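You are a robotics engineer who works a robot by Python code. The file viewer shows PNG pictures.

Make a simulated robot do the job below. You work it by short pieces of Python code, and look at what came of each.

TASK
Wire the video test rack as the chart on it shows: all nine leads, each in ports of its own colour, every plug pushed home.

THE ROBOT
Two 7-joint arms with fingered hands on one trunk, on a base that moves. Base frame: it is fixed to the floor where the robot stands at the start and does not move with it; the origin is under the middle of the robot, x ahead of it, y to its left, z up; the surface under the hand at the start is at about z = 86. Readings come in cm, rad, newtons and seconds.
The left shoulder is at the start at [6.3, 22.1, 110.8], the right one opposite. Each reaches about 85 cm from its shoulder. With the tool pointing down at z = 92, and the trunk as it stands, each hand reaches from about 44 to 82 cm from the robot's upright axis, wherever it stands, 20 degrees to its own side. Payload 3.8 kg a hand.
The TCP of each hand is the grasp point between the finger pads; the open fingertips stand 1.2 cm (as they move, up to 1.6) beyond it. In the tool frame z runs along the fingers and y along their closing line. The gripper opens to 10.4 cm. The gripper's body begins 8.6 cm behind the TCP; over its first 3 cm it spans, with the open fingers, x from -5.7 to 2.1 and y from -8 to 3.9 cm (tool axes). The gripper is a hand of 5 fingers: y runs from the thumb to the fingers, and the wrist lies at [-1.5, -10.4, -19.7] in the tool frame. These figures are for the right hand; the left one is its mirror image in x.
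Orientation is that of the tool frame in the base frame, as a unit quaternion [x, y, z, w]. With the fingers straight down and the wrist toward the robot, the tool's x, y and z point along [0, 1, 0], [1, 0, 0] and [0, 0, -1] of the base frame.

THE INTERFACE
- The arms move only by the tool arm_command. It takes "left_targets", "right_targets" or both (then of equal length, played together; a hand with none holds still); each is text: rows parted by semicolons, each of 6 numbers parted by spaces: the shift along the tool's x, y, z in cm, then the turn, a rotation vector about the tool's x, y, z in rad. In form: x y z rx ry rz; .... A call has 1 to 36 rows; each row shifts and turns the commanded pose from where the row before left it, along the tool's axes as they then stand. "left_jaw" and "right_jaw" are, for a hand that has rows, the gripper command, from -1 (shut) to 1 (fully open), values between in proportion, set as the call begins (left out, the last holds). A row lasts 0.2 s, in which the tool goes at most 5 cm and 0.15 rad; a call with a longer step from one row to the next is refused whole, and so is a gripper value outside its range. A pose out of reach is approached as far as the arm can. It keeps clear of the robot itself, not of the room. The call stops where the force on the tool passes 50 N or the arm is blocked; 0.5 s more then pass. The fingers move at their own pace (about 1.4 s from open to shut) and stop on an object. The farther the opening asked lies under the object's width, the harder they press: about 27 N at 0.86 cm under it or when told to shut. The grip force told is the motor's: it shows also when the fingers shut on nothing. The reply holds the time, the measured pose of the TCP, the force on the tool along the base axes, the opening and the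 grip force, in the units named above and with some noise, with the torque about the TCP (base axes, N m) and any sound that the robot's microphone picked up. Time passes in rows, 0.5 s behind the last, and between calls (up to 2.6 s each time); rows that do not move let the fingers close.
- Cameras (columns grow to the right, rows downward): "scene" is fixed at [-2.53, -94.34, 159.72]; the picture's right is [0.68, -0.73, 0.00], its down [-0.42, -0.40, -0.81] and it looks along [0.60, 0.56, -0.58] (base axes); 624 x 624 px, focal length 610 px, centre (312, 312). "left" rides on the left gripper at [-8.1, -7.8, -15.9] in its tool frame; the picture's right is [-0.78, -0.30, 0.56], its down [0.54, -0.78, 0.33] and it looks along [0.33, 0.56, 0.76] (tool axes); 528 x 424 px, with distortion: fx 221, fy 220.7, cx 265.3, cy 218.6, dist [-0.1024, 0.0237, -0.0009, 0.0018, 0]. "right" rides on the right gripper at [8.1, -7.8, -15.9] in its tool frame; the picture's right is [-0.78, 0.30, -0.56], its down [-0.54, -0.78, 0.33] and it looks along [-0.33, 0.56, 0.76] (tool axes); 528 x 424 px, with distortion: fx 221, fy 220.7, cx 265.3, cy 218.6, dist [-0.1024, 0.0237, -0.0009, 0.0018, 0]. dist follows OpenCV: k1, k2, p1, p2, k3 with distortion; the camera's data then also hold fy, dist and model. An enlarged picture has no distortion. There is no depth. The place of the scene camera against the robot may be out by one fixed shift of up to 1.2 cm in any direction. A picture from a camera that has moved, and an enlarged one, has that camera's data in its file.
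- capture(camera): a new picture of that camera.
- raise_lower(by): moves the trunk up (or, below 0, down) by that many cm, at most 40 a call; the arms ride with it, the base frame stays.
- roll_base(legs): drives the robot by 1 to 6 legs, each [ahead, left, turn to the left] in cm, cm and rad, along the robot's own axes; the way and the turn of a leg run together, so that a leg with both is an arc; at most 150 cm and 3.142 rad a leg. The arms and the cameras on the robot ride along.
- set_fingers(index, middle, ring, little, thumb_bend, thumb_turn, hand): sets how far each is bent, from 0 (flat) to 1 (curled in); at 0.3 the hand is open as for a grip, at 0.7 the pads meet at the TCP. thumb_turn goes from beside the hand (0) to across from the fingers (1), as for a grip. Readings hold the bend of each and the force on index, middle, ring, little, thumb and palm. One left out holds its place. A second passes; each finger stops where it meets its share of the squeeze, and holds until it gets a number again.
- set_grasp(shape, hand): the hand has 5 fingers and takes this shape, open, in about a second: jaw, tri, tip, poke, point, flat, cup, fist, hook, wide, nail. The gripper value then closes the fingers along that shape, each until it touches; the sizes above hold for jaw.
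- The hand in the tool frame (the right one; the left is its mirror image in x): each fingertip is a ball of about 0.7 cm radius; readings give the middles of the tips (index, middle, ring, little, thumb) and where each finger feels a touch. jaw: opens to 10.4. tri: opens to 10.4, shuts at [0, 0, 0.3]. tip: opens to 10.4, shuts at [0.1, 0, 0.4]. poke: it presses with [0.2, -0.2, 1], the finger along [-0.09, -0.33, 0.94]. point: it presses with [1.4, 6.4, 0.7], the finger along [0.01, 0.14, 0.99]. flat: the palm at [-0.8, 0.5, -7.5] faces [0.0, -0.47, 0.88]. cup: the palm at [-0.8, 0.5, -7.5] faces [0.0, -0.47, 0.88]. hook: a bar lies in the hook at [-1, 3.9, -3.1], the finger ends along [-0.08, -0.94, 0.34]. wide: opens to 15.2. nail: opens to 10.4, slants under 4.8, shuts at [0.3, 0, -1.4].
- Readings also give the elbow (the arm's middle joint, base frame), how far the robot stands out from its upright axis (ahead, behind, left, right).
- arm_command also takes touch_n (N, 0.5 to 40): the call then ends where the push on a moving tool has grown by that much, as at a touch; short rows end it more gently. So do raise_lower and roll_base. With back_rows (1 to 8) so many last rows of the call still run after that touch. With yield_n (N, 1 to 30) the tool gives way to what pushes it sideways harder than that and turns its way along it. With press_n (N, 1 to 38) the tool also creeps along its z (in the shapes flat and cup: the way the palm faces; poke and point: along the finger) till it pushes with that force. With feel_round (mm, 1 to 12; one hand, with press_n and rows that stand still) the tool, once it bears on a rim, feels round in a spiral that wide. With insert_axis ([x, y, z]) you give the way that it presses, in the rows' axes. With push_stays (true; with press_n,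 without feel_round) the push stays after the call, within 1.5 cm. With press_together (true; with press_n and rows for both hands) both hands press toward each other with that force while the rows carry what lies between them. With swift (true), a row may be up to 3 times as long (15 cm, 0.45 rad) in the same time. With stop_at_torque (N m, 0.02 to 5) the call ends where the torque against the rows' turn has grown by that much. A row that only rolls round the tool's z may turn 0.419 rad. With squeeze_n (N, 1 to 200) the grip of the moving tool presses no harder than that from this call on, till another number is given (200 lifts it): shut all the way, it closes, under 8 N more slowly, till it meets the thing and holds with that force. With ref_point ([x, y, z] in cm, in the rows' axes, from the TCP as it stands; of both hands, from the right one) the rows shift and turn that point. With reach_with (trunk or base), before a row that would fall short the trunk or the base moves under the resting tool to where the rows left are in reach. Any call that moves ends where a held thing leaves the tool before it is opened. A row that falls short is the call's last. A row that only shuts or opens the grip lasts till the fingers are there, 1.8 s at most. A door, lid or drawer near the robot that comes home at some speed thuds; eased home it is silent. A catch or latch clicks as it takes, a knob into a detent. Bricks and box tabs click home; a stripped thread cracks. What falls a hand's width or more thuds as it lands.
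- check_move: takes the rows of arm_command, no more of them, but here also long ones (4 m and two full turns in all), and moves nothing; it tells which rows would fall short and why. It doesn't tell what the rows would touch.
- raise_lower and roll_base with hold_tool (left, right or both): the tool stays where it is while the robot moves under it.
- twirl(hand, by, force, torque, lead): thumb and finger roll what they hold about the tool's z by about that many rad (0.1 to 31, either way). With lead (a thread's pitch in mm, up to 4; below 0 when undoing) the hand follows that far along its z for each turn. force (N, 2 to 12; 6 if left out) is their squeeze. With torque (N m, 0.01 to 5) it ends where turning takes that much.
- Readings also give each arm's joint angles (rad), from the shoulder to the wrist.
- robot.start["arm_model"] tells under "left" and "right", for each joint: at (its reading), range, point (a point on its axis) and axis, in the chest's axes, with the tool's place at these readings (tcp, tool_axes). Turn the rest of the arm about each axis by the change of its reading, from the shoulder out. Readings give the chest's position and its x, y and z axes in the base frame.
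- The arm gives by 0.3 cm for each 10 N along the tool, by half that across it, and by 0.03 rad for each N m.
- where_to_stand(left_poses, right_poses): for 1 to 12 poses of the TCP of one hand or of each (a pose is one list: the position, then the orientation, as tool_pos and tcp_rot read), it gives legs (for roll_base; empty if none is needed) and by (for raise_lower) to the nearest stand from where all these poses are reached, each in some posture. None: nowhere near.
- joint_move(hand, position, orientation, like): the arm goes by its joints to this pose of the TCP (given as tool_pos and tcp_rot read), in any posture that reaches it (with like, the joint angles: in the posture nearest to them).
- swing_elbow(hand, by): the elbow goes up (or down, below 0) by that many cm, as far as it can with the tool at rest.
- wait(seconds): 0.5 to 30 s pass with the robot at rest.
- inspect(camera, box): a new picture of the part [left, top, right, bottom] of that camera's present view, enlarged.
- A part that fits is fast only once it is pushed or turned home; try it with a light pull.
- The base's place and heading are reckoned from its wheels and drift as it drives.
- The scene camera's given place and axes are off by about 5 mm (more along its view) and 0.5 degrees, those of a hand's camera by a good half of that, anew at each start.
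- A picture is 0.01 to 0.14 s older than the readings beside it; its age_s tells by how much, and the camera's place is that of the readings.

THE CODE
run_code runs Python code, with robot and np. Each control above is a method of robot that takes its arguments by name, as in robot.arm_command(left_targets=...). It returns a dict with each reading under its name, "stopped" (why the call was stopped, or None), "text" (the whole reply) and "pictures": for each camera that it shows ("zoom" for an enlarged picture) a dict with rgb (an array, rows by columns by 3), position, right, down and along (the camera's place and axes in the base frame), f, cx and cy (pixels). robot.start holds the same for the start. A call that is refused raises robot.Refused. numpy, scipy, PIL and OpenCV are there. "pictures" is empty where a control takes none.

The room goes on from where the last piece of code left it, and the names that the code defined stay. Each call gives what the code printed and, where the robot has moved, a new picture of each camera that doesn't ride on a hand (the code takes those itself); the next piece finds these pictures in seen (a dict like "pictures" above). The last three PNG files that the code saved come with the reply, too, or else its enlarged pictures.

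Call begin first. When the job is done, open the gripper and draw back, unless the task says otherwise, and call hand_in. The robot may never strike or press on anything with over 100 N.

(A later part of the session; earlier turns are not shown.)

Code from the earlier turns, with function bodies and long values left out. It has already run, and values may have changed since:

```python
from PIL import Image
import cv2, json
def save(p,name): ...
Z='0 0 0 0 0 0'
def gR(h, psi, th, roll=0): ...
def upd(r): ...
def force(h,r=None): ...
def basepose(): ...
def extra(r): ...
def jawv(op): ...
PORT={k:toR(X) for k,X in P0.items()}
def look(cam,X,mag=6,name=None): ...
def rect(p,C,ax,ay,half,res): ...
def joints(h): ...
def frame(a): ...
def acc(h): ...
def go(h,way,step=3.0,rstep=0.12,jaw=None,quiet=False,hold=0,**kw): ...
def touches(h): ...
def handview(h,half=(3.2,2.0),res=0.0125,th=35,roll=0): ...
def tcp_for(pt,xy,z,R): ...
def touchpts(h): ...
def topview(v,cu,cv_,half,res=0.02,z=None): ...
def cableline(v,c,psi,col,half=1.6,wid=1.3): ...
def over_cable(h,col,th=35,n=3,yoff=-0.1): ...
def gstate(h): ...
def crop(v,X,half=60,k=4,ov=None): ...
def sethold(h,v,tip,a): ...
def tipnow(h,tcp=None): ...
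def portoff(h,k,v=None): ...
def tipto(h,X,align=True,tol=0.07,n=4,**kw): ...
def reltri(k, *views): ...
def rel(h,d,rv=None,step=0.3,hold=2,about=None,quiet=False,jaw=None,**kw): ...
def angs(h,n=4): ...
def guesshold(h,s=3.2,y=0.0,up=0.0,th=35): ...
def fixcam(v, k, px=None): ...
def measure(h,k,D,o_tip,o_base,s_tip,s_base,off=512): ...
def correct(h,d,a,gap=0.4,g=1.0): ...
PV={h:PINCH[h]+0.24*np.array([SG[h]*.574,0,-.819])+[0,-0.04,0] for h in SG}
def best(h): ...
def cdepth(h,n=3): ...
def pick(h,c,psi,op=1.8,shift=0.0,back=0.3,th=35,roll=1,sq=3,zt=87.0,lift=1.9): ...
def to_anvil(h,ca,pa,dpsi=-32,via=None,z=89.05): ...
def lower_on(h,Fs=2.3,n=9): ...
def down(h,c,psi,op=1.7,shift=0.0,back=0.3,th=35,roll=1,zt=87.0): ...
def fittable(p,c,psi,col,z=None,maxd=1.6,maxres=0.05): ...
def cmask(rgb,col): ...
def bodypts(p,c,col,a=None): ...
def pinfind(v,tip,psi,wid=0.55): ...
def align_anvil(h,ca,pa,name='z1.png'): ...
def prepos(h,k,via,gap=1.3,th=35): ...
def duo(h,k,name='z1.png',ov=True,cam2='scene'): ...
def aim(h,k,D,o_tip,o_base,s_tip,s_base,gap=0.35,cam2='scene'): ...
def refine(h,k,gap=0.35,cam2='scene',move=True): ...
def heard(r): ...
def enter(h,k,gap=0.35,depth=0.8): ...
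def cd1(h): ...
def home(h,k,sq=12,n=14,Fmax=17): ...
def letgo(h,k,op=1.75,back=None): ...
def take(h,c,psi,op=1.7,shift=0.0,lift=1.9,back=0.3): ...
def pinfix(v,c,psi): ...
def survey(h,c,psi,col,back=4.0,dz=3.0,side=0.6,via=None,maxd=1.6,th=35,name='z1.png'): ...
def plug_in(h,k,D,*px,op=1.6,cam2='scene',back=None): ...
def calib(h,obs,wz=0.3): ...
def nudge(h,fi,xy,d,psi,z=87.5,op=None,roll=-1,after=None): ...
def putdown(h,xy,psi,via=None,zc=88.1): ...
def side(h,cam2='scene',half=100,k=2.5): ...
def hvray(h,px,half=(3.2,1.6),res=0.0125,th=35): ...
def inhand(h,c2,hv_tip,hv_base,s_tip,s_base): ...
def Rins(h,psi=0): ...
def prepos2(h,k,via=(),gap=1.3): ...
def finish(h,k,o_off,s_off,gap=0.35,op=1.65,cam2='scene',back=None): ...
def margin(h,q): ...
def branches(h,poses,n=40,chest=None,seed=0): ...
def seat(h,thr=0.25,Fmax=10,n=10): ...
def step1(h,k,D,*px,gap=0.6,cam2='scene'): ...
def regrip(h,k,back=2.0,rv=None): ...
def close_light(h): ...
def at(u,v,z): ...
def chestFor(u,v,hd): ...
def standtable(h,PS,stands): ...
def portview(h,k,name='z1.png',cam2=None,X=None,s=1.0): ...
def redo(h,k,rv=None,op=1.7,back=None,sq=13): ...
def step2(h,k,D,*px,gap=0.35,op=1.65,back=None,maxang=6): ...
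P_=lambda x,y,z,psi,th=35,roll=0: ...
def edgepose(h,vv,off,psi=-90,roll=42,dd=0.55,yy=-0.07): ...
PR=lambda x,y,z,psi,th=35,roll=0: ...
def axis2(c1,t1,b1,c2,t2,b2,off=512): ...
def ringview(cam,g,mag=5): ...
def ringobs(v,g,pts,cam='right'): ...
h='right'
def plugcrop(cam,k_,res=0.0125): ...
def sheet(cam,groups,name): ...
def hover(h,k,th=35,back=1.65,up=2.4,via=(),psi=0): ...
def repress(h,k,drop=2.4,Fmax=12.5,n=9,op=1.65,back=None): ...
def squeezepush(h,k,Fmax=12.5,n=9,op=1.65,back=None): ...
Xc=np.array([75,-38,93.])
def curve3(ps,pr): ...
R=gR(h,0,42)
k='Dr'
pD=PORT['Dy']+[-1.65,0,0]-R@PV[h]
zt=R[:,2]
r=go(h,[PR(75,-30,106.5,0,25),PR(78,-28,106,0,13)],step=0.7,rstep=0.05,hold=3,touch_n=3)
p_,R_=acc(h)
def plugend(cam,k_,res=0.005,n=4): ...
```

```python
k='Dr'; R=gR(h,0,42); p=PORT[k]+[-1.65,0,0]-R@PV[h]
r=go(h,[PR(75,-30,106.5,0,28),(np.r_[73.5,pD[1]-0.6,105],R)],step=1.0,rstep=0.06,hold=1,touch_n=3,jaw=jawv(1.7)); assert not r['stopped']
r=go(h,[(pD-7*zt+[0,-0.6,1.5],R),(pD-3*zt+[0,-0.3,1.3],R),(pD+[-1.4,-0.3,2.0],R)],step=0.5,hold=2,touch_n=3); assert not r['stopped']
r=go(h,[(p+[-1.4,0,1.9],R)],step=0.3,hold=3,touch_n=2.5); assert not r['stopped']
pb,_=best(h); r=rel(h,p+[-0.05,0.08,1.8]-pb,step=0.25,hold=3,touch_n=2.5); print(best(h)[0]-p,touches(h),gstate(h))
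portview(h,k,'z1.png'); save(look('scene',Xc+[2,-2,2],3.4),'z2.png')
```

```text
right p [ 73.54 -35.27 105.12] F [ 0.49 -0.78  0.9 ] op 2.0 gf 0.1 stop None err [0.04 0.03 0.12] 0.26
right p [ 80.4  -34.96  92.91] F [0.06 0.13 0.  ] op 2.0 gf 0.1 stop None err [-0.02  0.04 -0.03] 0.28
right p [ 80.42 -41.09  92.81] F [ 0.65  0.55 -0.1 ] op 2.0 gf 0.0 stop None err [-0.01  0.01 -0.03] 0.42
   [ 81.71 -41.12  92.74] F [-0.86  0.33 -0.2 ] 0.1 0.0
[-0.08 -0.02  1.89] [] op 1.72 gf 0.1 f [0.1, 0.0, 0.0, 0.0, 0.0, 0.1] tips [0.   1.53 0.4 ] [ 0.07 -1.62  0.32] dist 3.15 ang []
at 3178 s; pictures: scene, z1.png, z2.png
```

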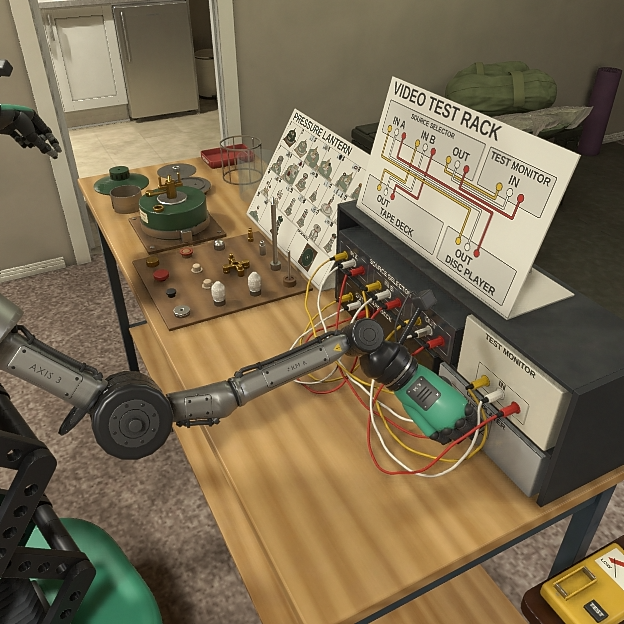

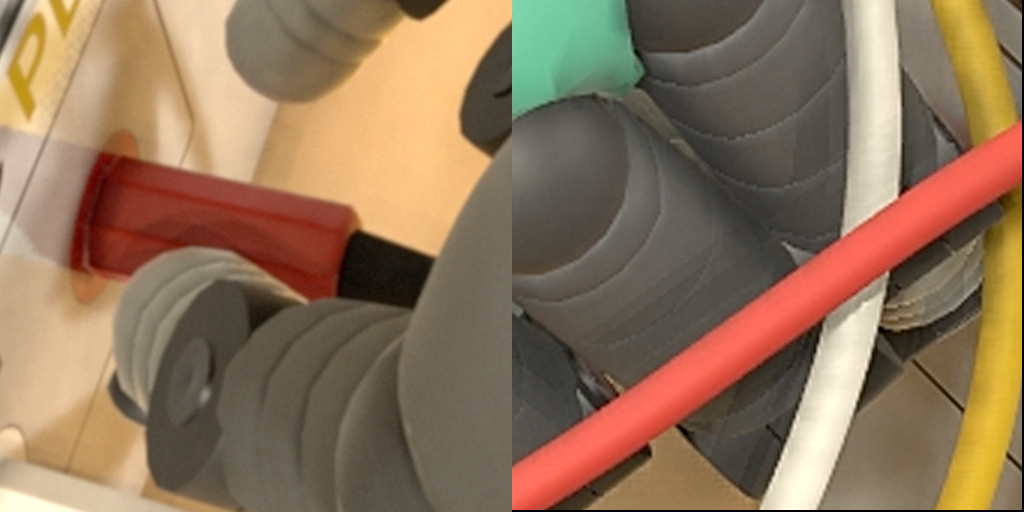

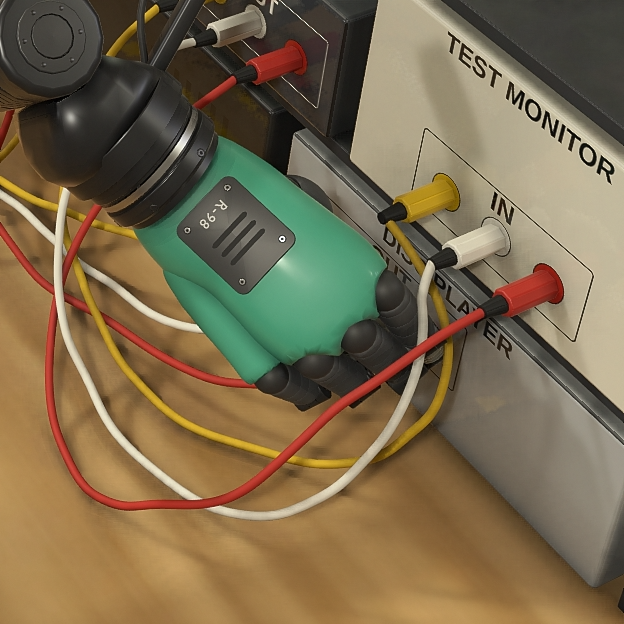

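```python
rel(h,[0,0.07,0],step=0.1,hold=2,quiet=True)
repress(h,k,drop=1.75,Fmax=13,back=[-0.7,0,0.2])
```

```text
[ 81.65 -41.07  90.92] F [ 0.37 -1.04  0.9 ] 0.0 1.5
[-0.38 -0.13  0.2 ] op 0.63 gf 6.1 f [6.7, 0.1, 0.1, 0.0, 6.2, 0.0] tips [0.15 1.21 0.46] [ 0.   -1.14  0.3 ] dist 2.36 ang [-8, -4] 0.19992875
   [-3.82 -0.29  0.3 ] 12.1 11.5 0.229285
   [-4.36 -0.27  0.2 ] 12.1 12.0 0.201005
   [-8.66 -0.41  0.2 ] 12.4 12.0 0.21581
   [-9.01 -0.01  0.2 ] 12.6 11.9 0.25102
   [-11.67   0.01  -0.5 ] 12.3 12.4 0.29652
   [-12.64   0.94   0.  ] 12.2 12.4 0.27398
   [-14.58   0.15   0.9 ] 12.4 12.5 0.30065
 open [-0.33  0.63  1.3 ] [0.0, 0.1, 0.1, 0.0, 1.1, 0.2]
at 3205 s; pictures: scene, z2.png, z3.png
```

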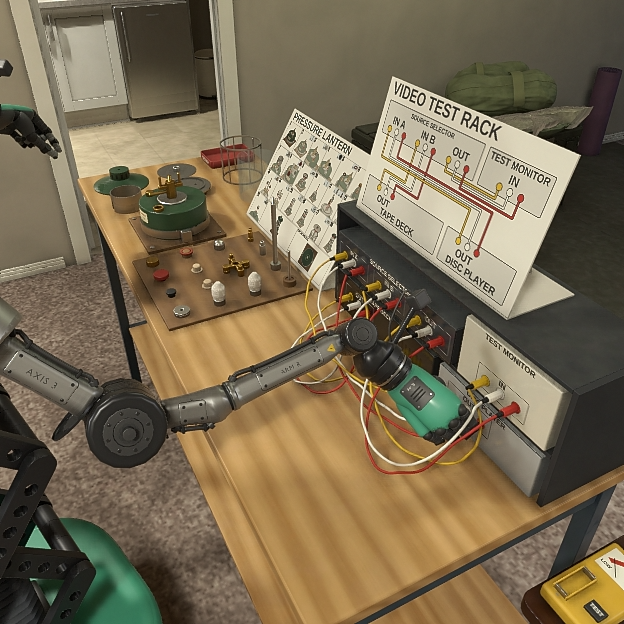

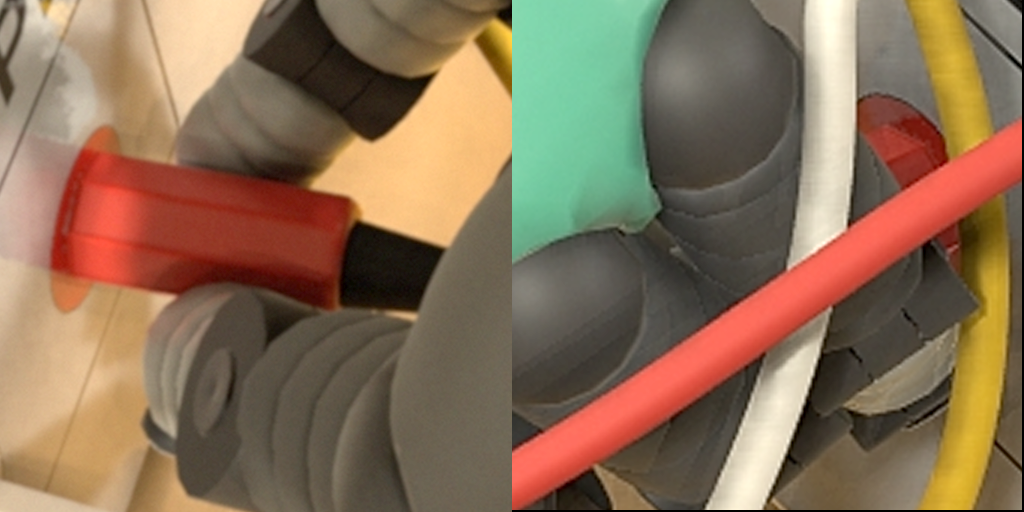

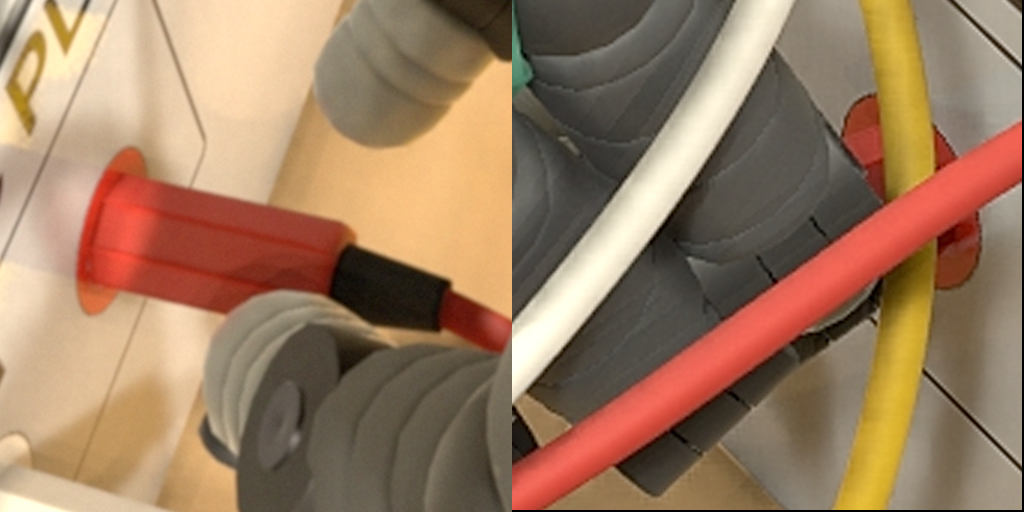

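```python
r=go(h,[(pD+[-1.6,-0.3,2.1],R)],step=0.4,hold=2,touch_n=2.5); assert not r['stopped']
r=go(h,[(pD-7*zt+[0,-0.6,1.5],R),(np.r_[73.5,pD[1]-0.6,105],R)],step=0.5,hold=2,touch_n=2.5); assert not r['stopped']
r=go(h,[PR(75,-30,106.5,0,25),PR(78,-28,106,0,13)],step=0.7,rstep=0.05,hold=3,touch_n=3)
sheet(h,'OMD','z1.png')
Image.fromarray(np.hstack([plugend(h,k_) for k_ in ('Dy','Dw','Dr','Mr')])).save('z2.png')
r=go(h,[PR(77.7,-15,106,3,13),PR(77.7,-8.3,106,4,13)],step=1.2,rstep=0.05,hold=3,touch_n=3)
sheet(h,'ABT','z3.png')
```

```text
right p [ 80.11 -35.11  93.14] F [ 0.52 -0.56 -0.2 ] op 1.82 gf 0.1 stop None err [-0.12 -0.11  0.1 ] 0.46
right p [ 73.52 -35.2  104.83] F [ 0.01 -0.63 -0.6 ] op 1.82 gf 0.0 stop None err [ 0.02  0.1  -0.17] 0.22
right p [ 78.16 -28.09 106.02] F [-0.32  0.31  0.9 ] op 1.82 gf 0.0 stop None err [ 0.16 -0.09  0.02] 0.32
right p [ 77.46  -8.43 105.97] F [-0.27  0.75 -0.2 ] op 1.82 gf 0.0 stop None err [-0.24 -0.13 -0.03] 0.49
at 3228 s; pictures: scene, z1.png, z2.png, z3.png
```

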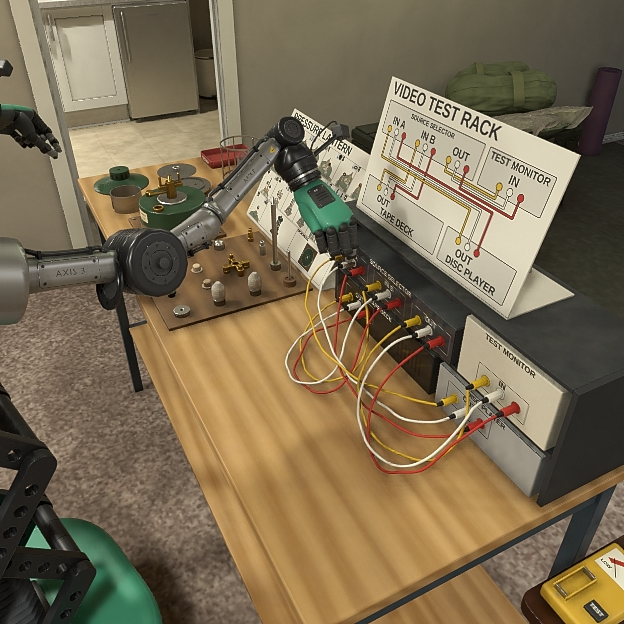

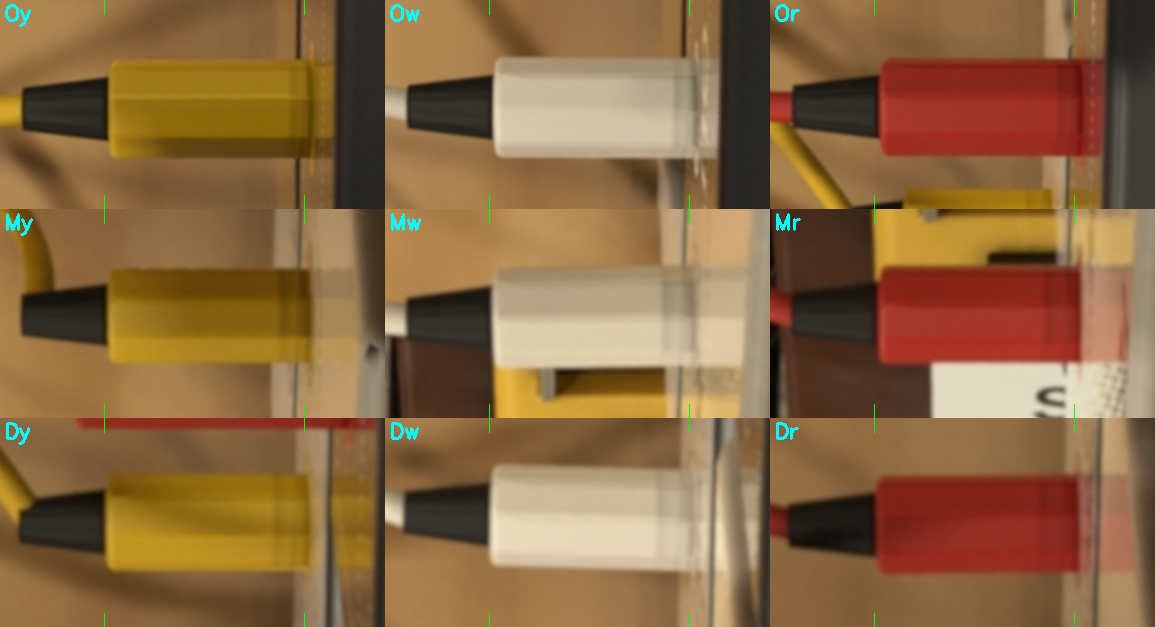

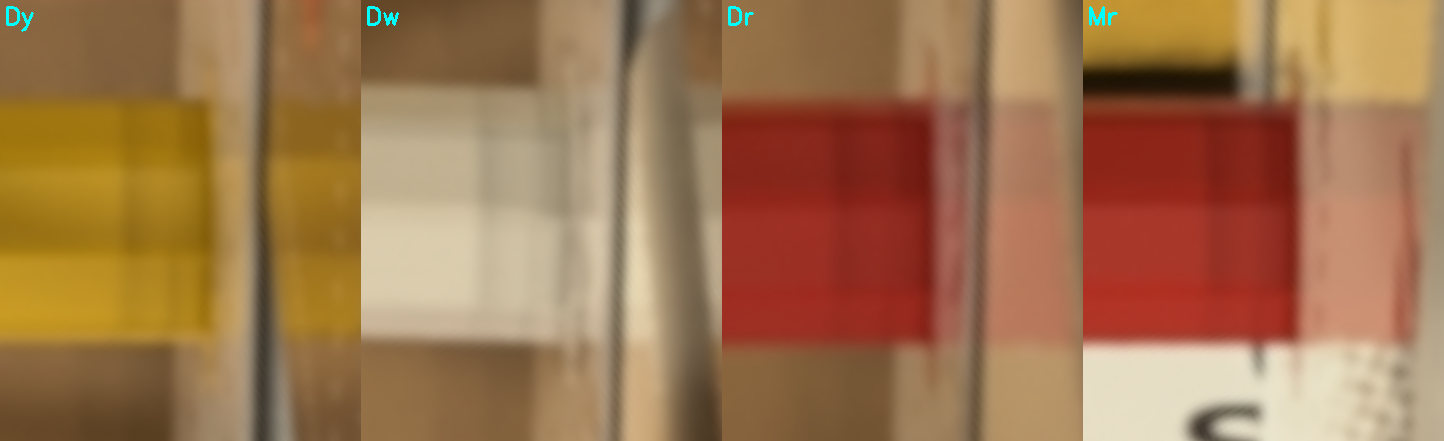

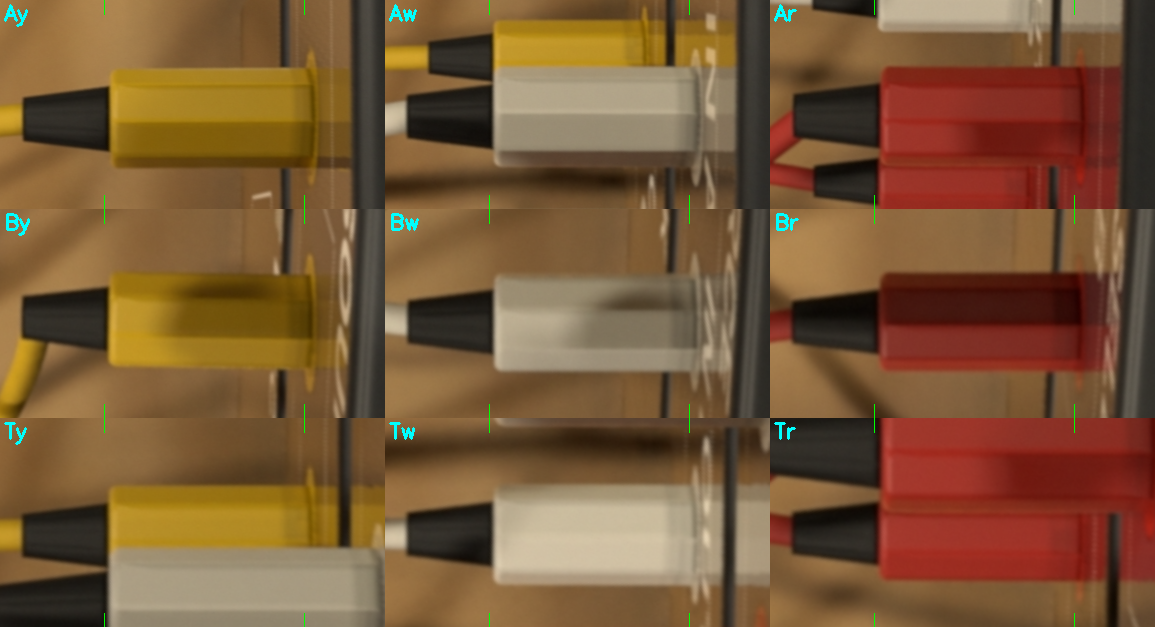

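```python
r=go(h,[PR(73,-10,110,10,28),PR(64,-11,113,40,35),PR(57,-11,113,75,35)],step=1.5,rstep=0.08,hold=3,touch_n=4); joints(h)
v=look('right',np.array([76,-14,93.]),2.2); Image.fromarray(v['rgb']).resize((1320,1060),Image.LANCZOS).save('z1.png')
r=upd(robot.roll_base(legs=[[-22,0,0]])); print(r['stopped'],extra(r),np.round(basepose(),1),acc('right')[0],acc('left')[0])
v=look('scene',np.array([76,-20,93.]),2.1); Image.fromarray(v['rgb']).resize((1248,1248),Image.LANCZOS).save('z2.png')
now=robot.capture(camera='scene')['pictures']['scene']['rgb']; st=robot.start['pictures']['scene']['rgb']
Image.fromarray(np.hstack([st,now])).resize((1872,936),Image.LANCZOS).save('z3.png')
```

```text
right p [ 57.15 -10.68 112.96] F [ 0.19 -0.25  0.  ] op 1.82 gf 0.1 stop None err [ 0.15  0.32 -0.04] 0.46
   q [ 0.32  0.41  0.21  2.39  0.57 -1.79  0.96] elbow [ 28.   -28.44 100.58] chest z 125.26
None [] [-14.1  -3.9  14.5] [ 35.75 -16.29 112.9 ] [ 17.55  41.65 112.92]
at 3240 s; pictures: scene, z1.png, z2.png, z3.png
```

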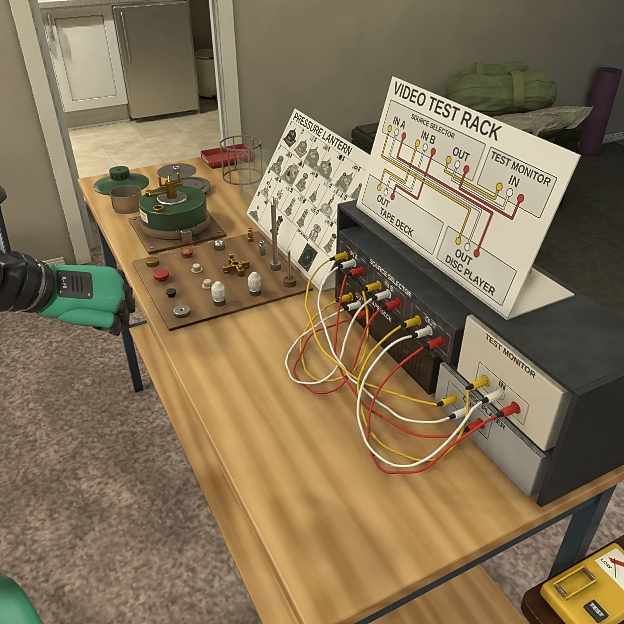

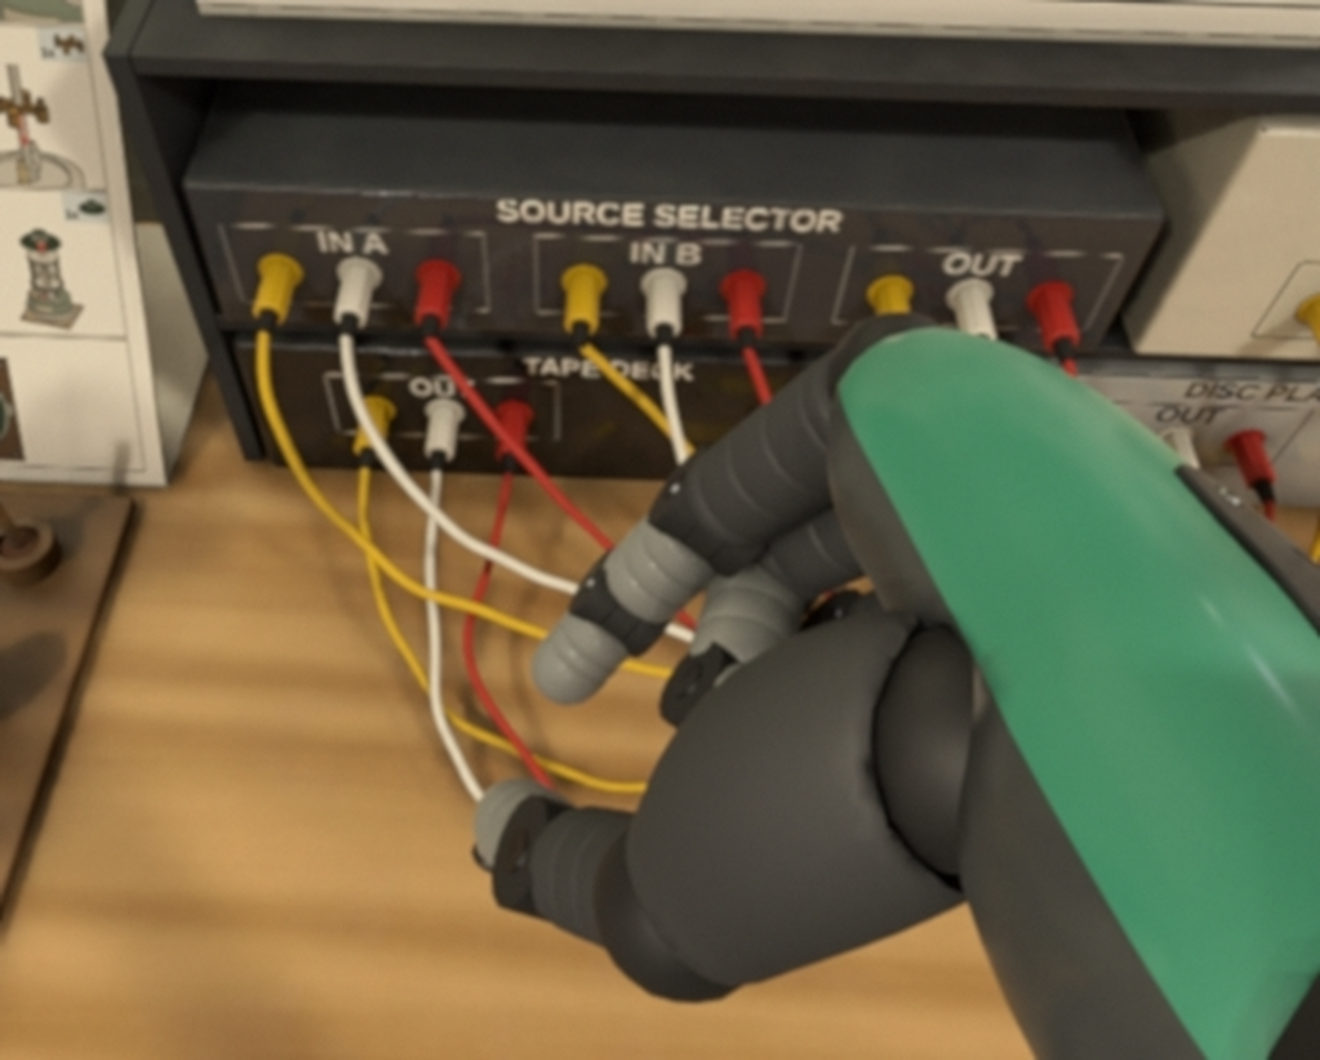

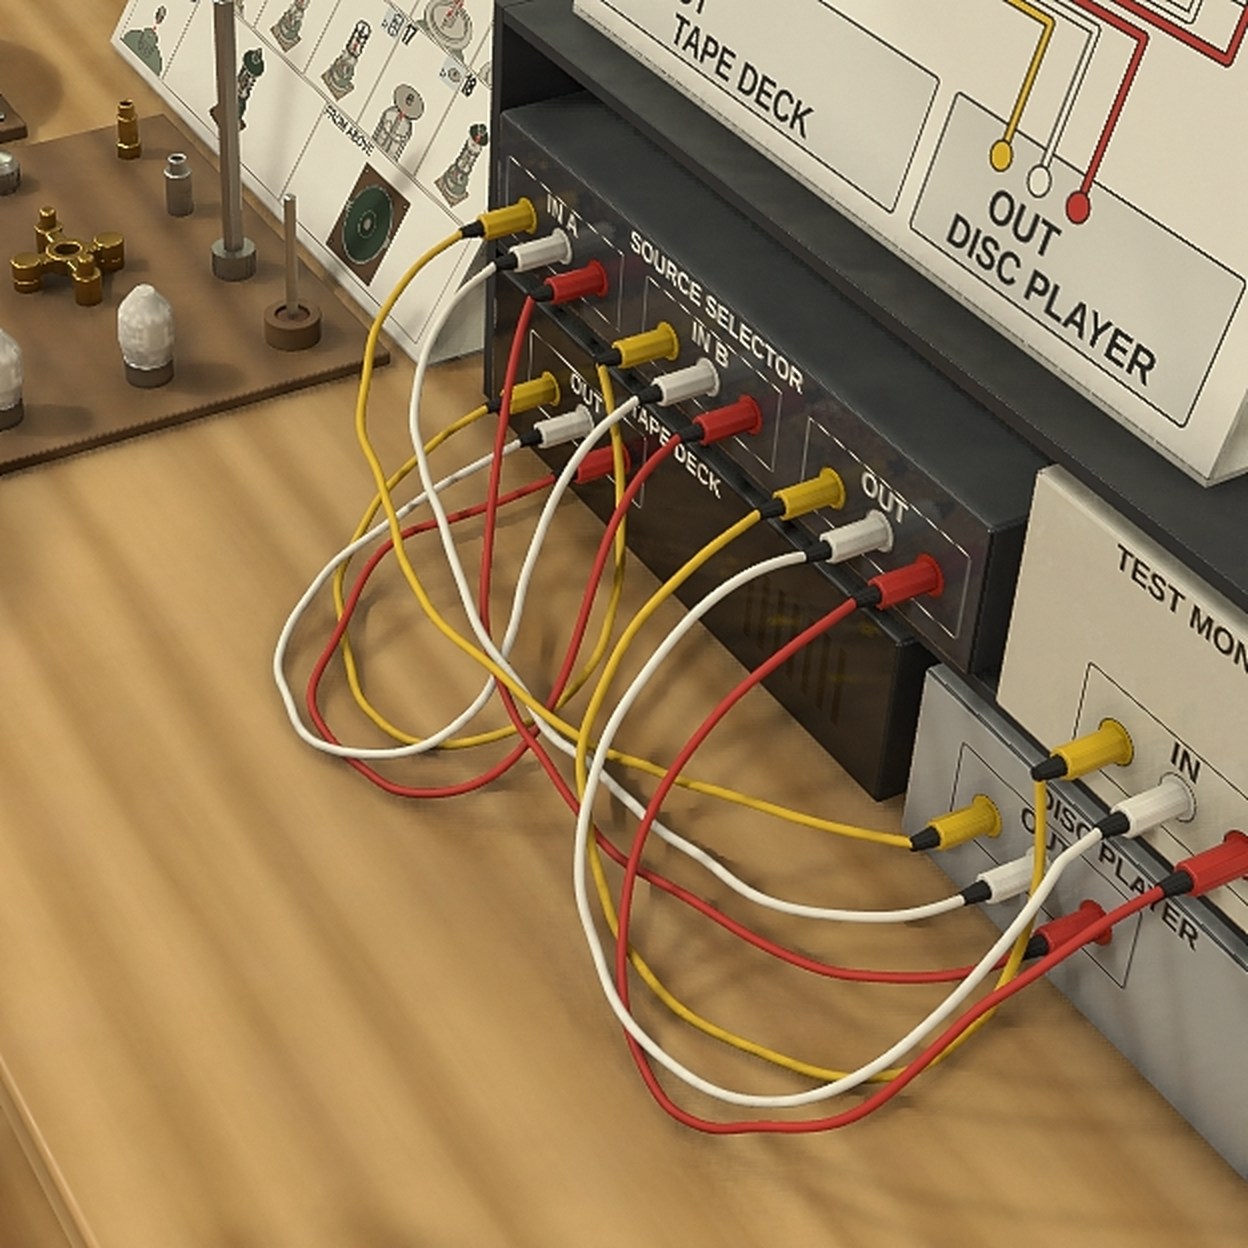

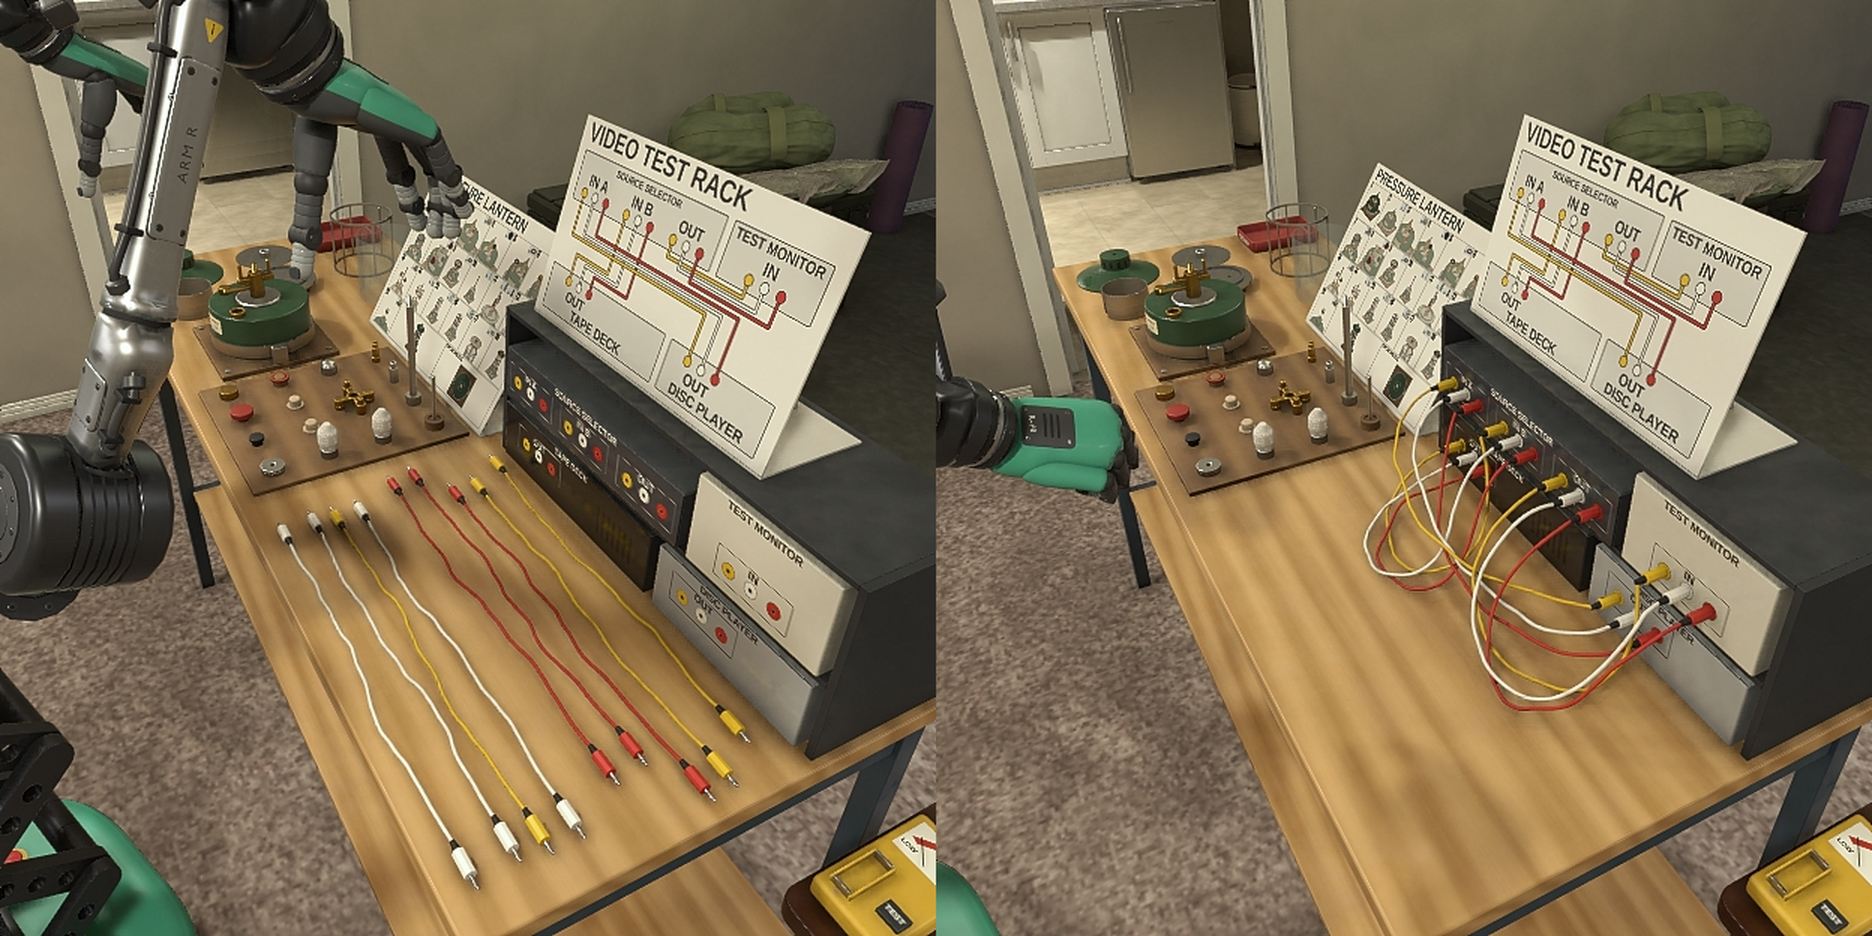

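```python
r=upd(robot.arm_command(left_targets=Z,right_targets=Z,left_jaw=1,right_jaw=1)); print(r['stopped'],extra(r),r['left_opening'],r['right_opening'])
r=upd(robot.wait(seconds=8)); print(extra(r),force('left'),force('right'))
v=look('scene',np.array([89,-19,120.]),2.6); Image.fromarray(rect(v,np.array([89.3,-18.5,121.]),[0,-1,0],[-0.252,0,-0.968],(22,13),0.04)[0]).save('z1.png')
v=look('scene',np.array([76,-23,93.]),1.9); Image.fromarray(v['rgb']).resize((1000,1000),Image.LANCZOS).save('z2.png')
```

```text
None [] 9.85 9.5
[] [ 0.59 -1.06 -0.5 ] [-0.28 -0.1  -0.2 ]
at 3255 s; pictures: scene, z1.png, z2.png
```

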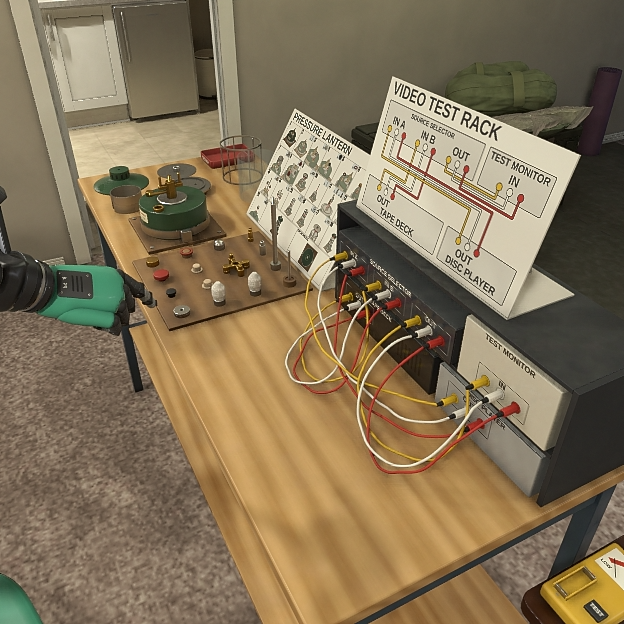

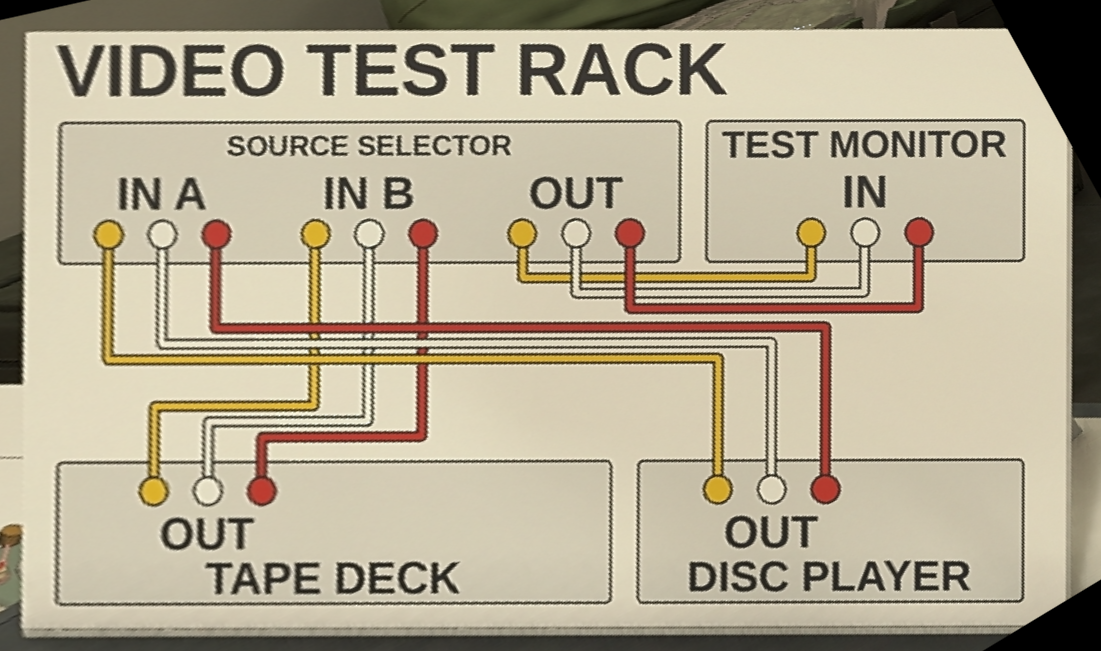

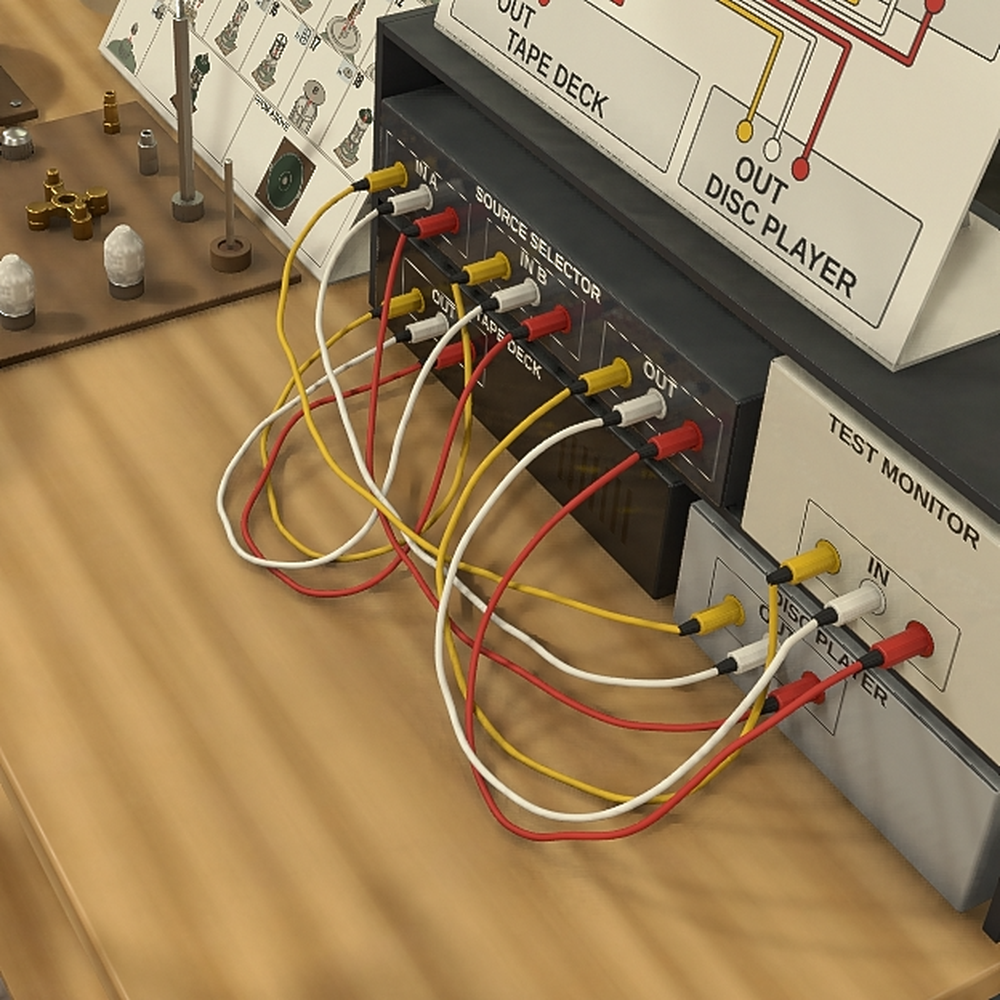

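Request:
hand_in()

```text
Handed in.
```

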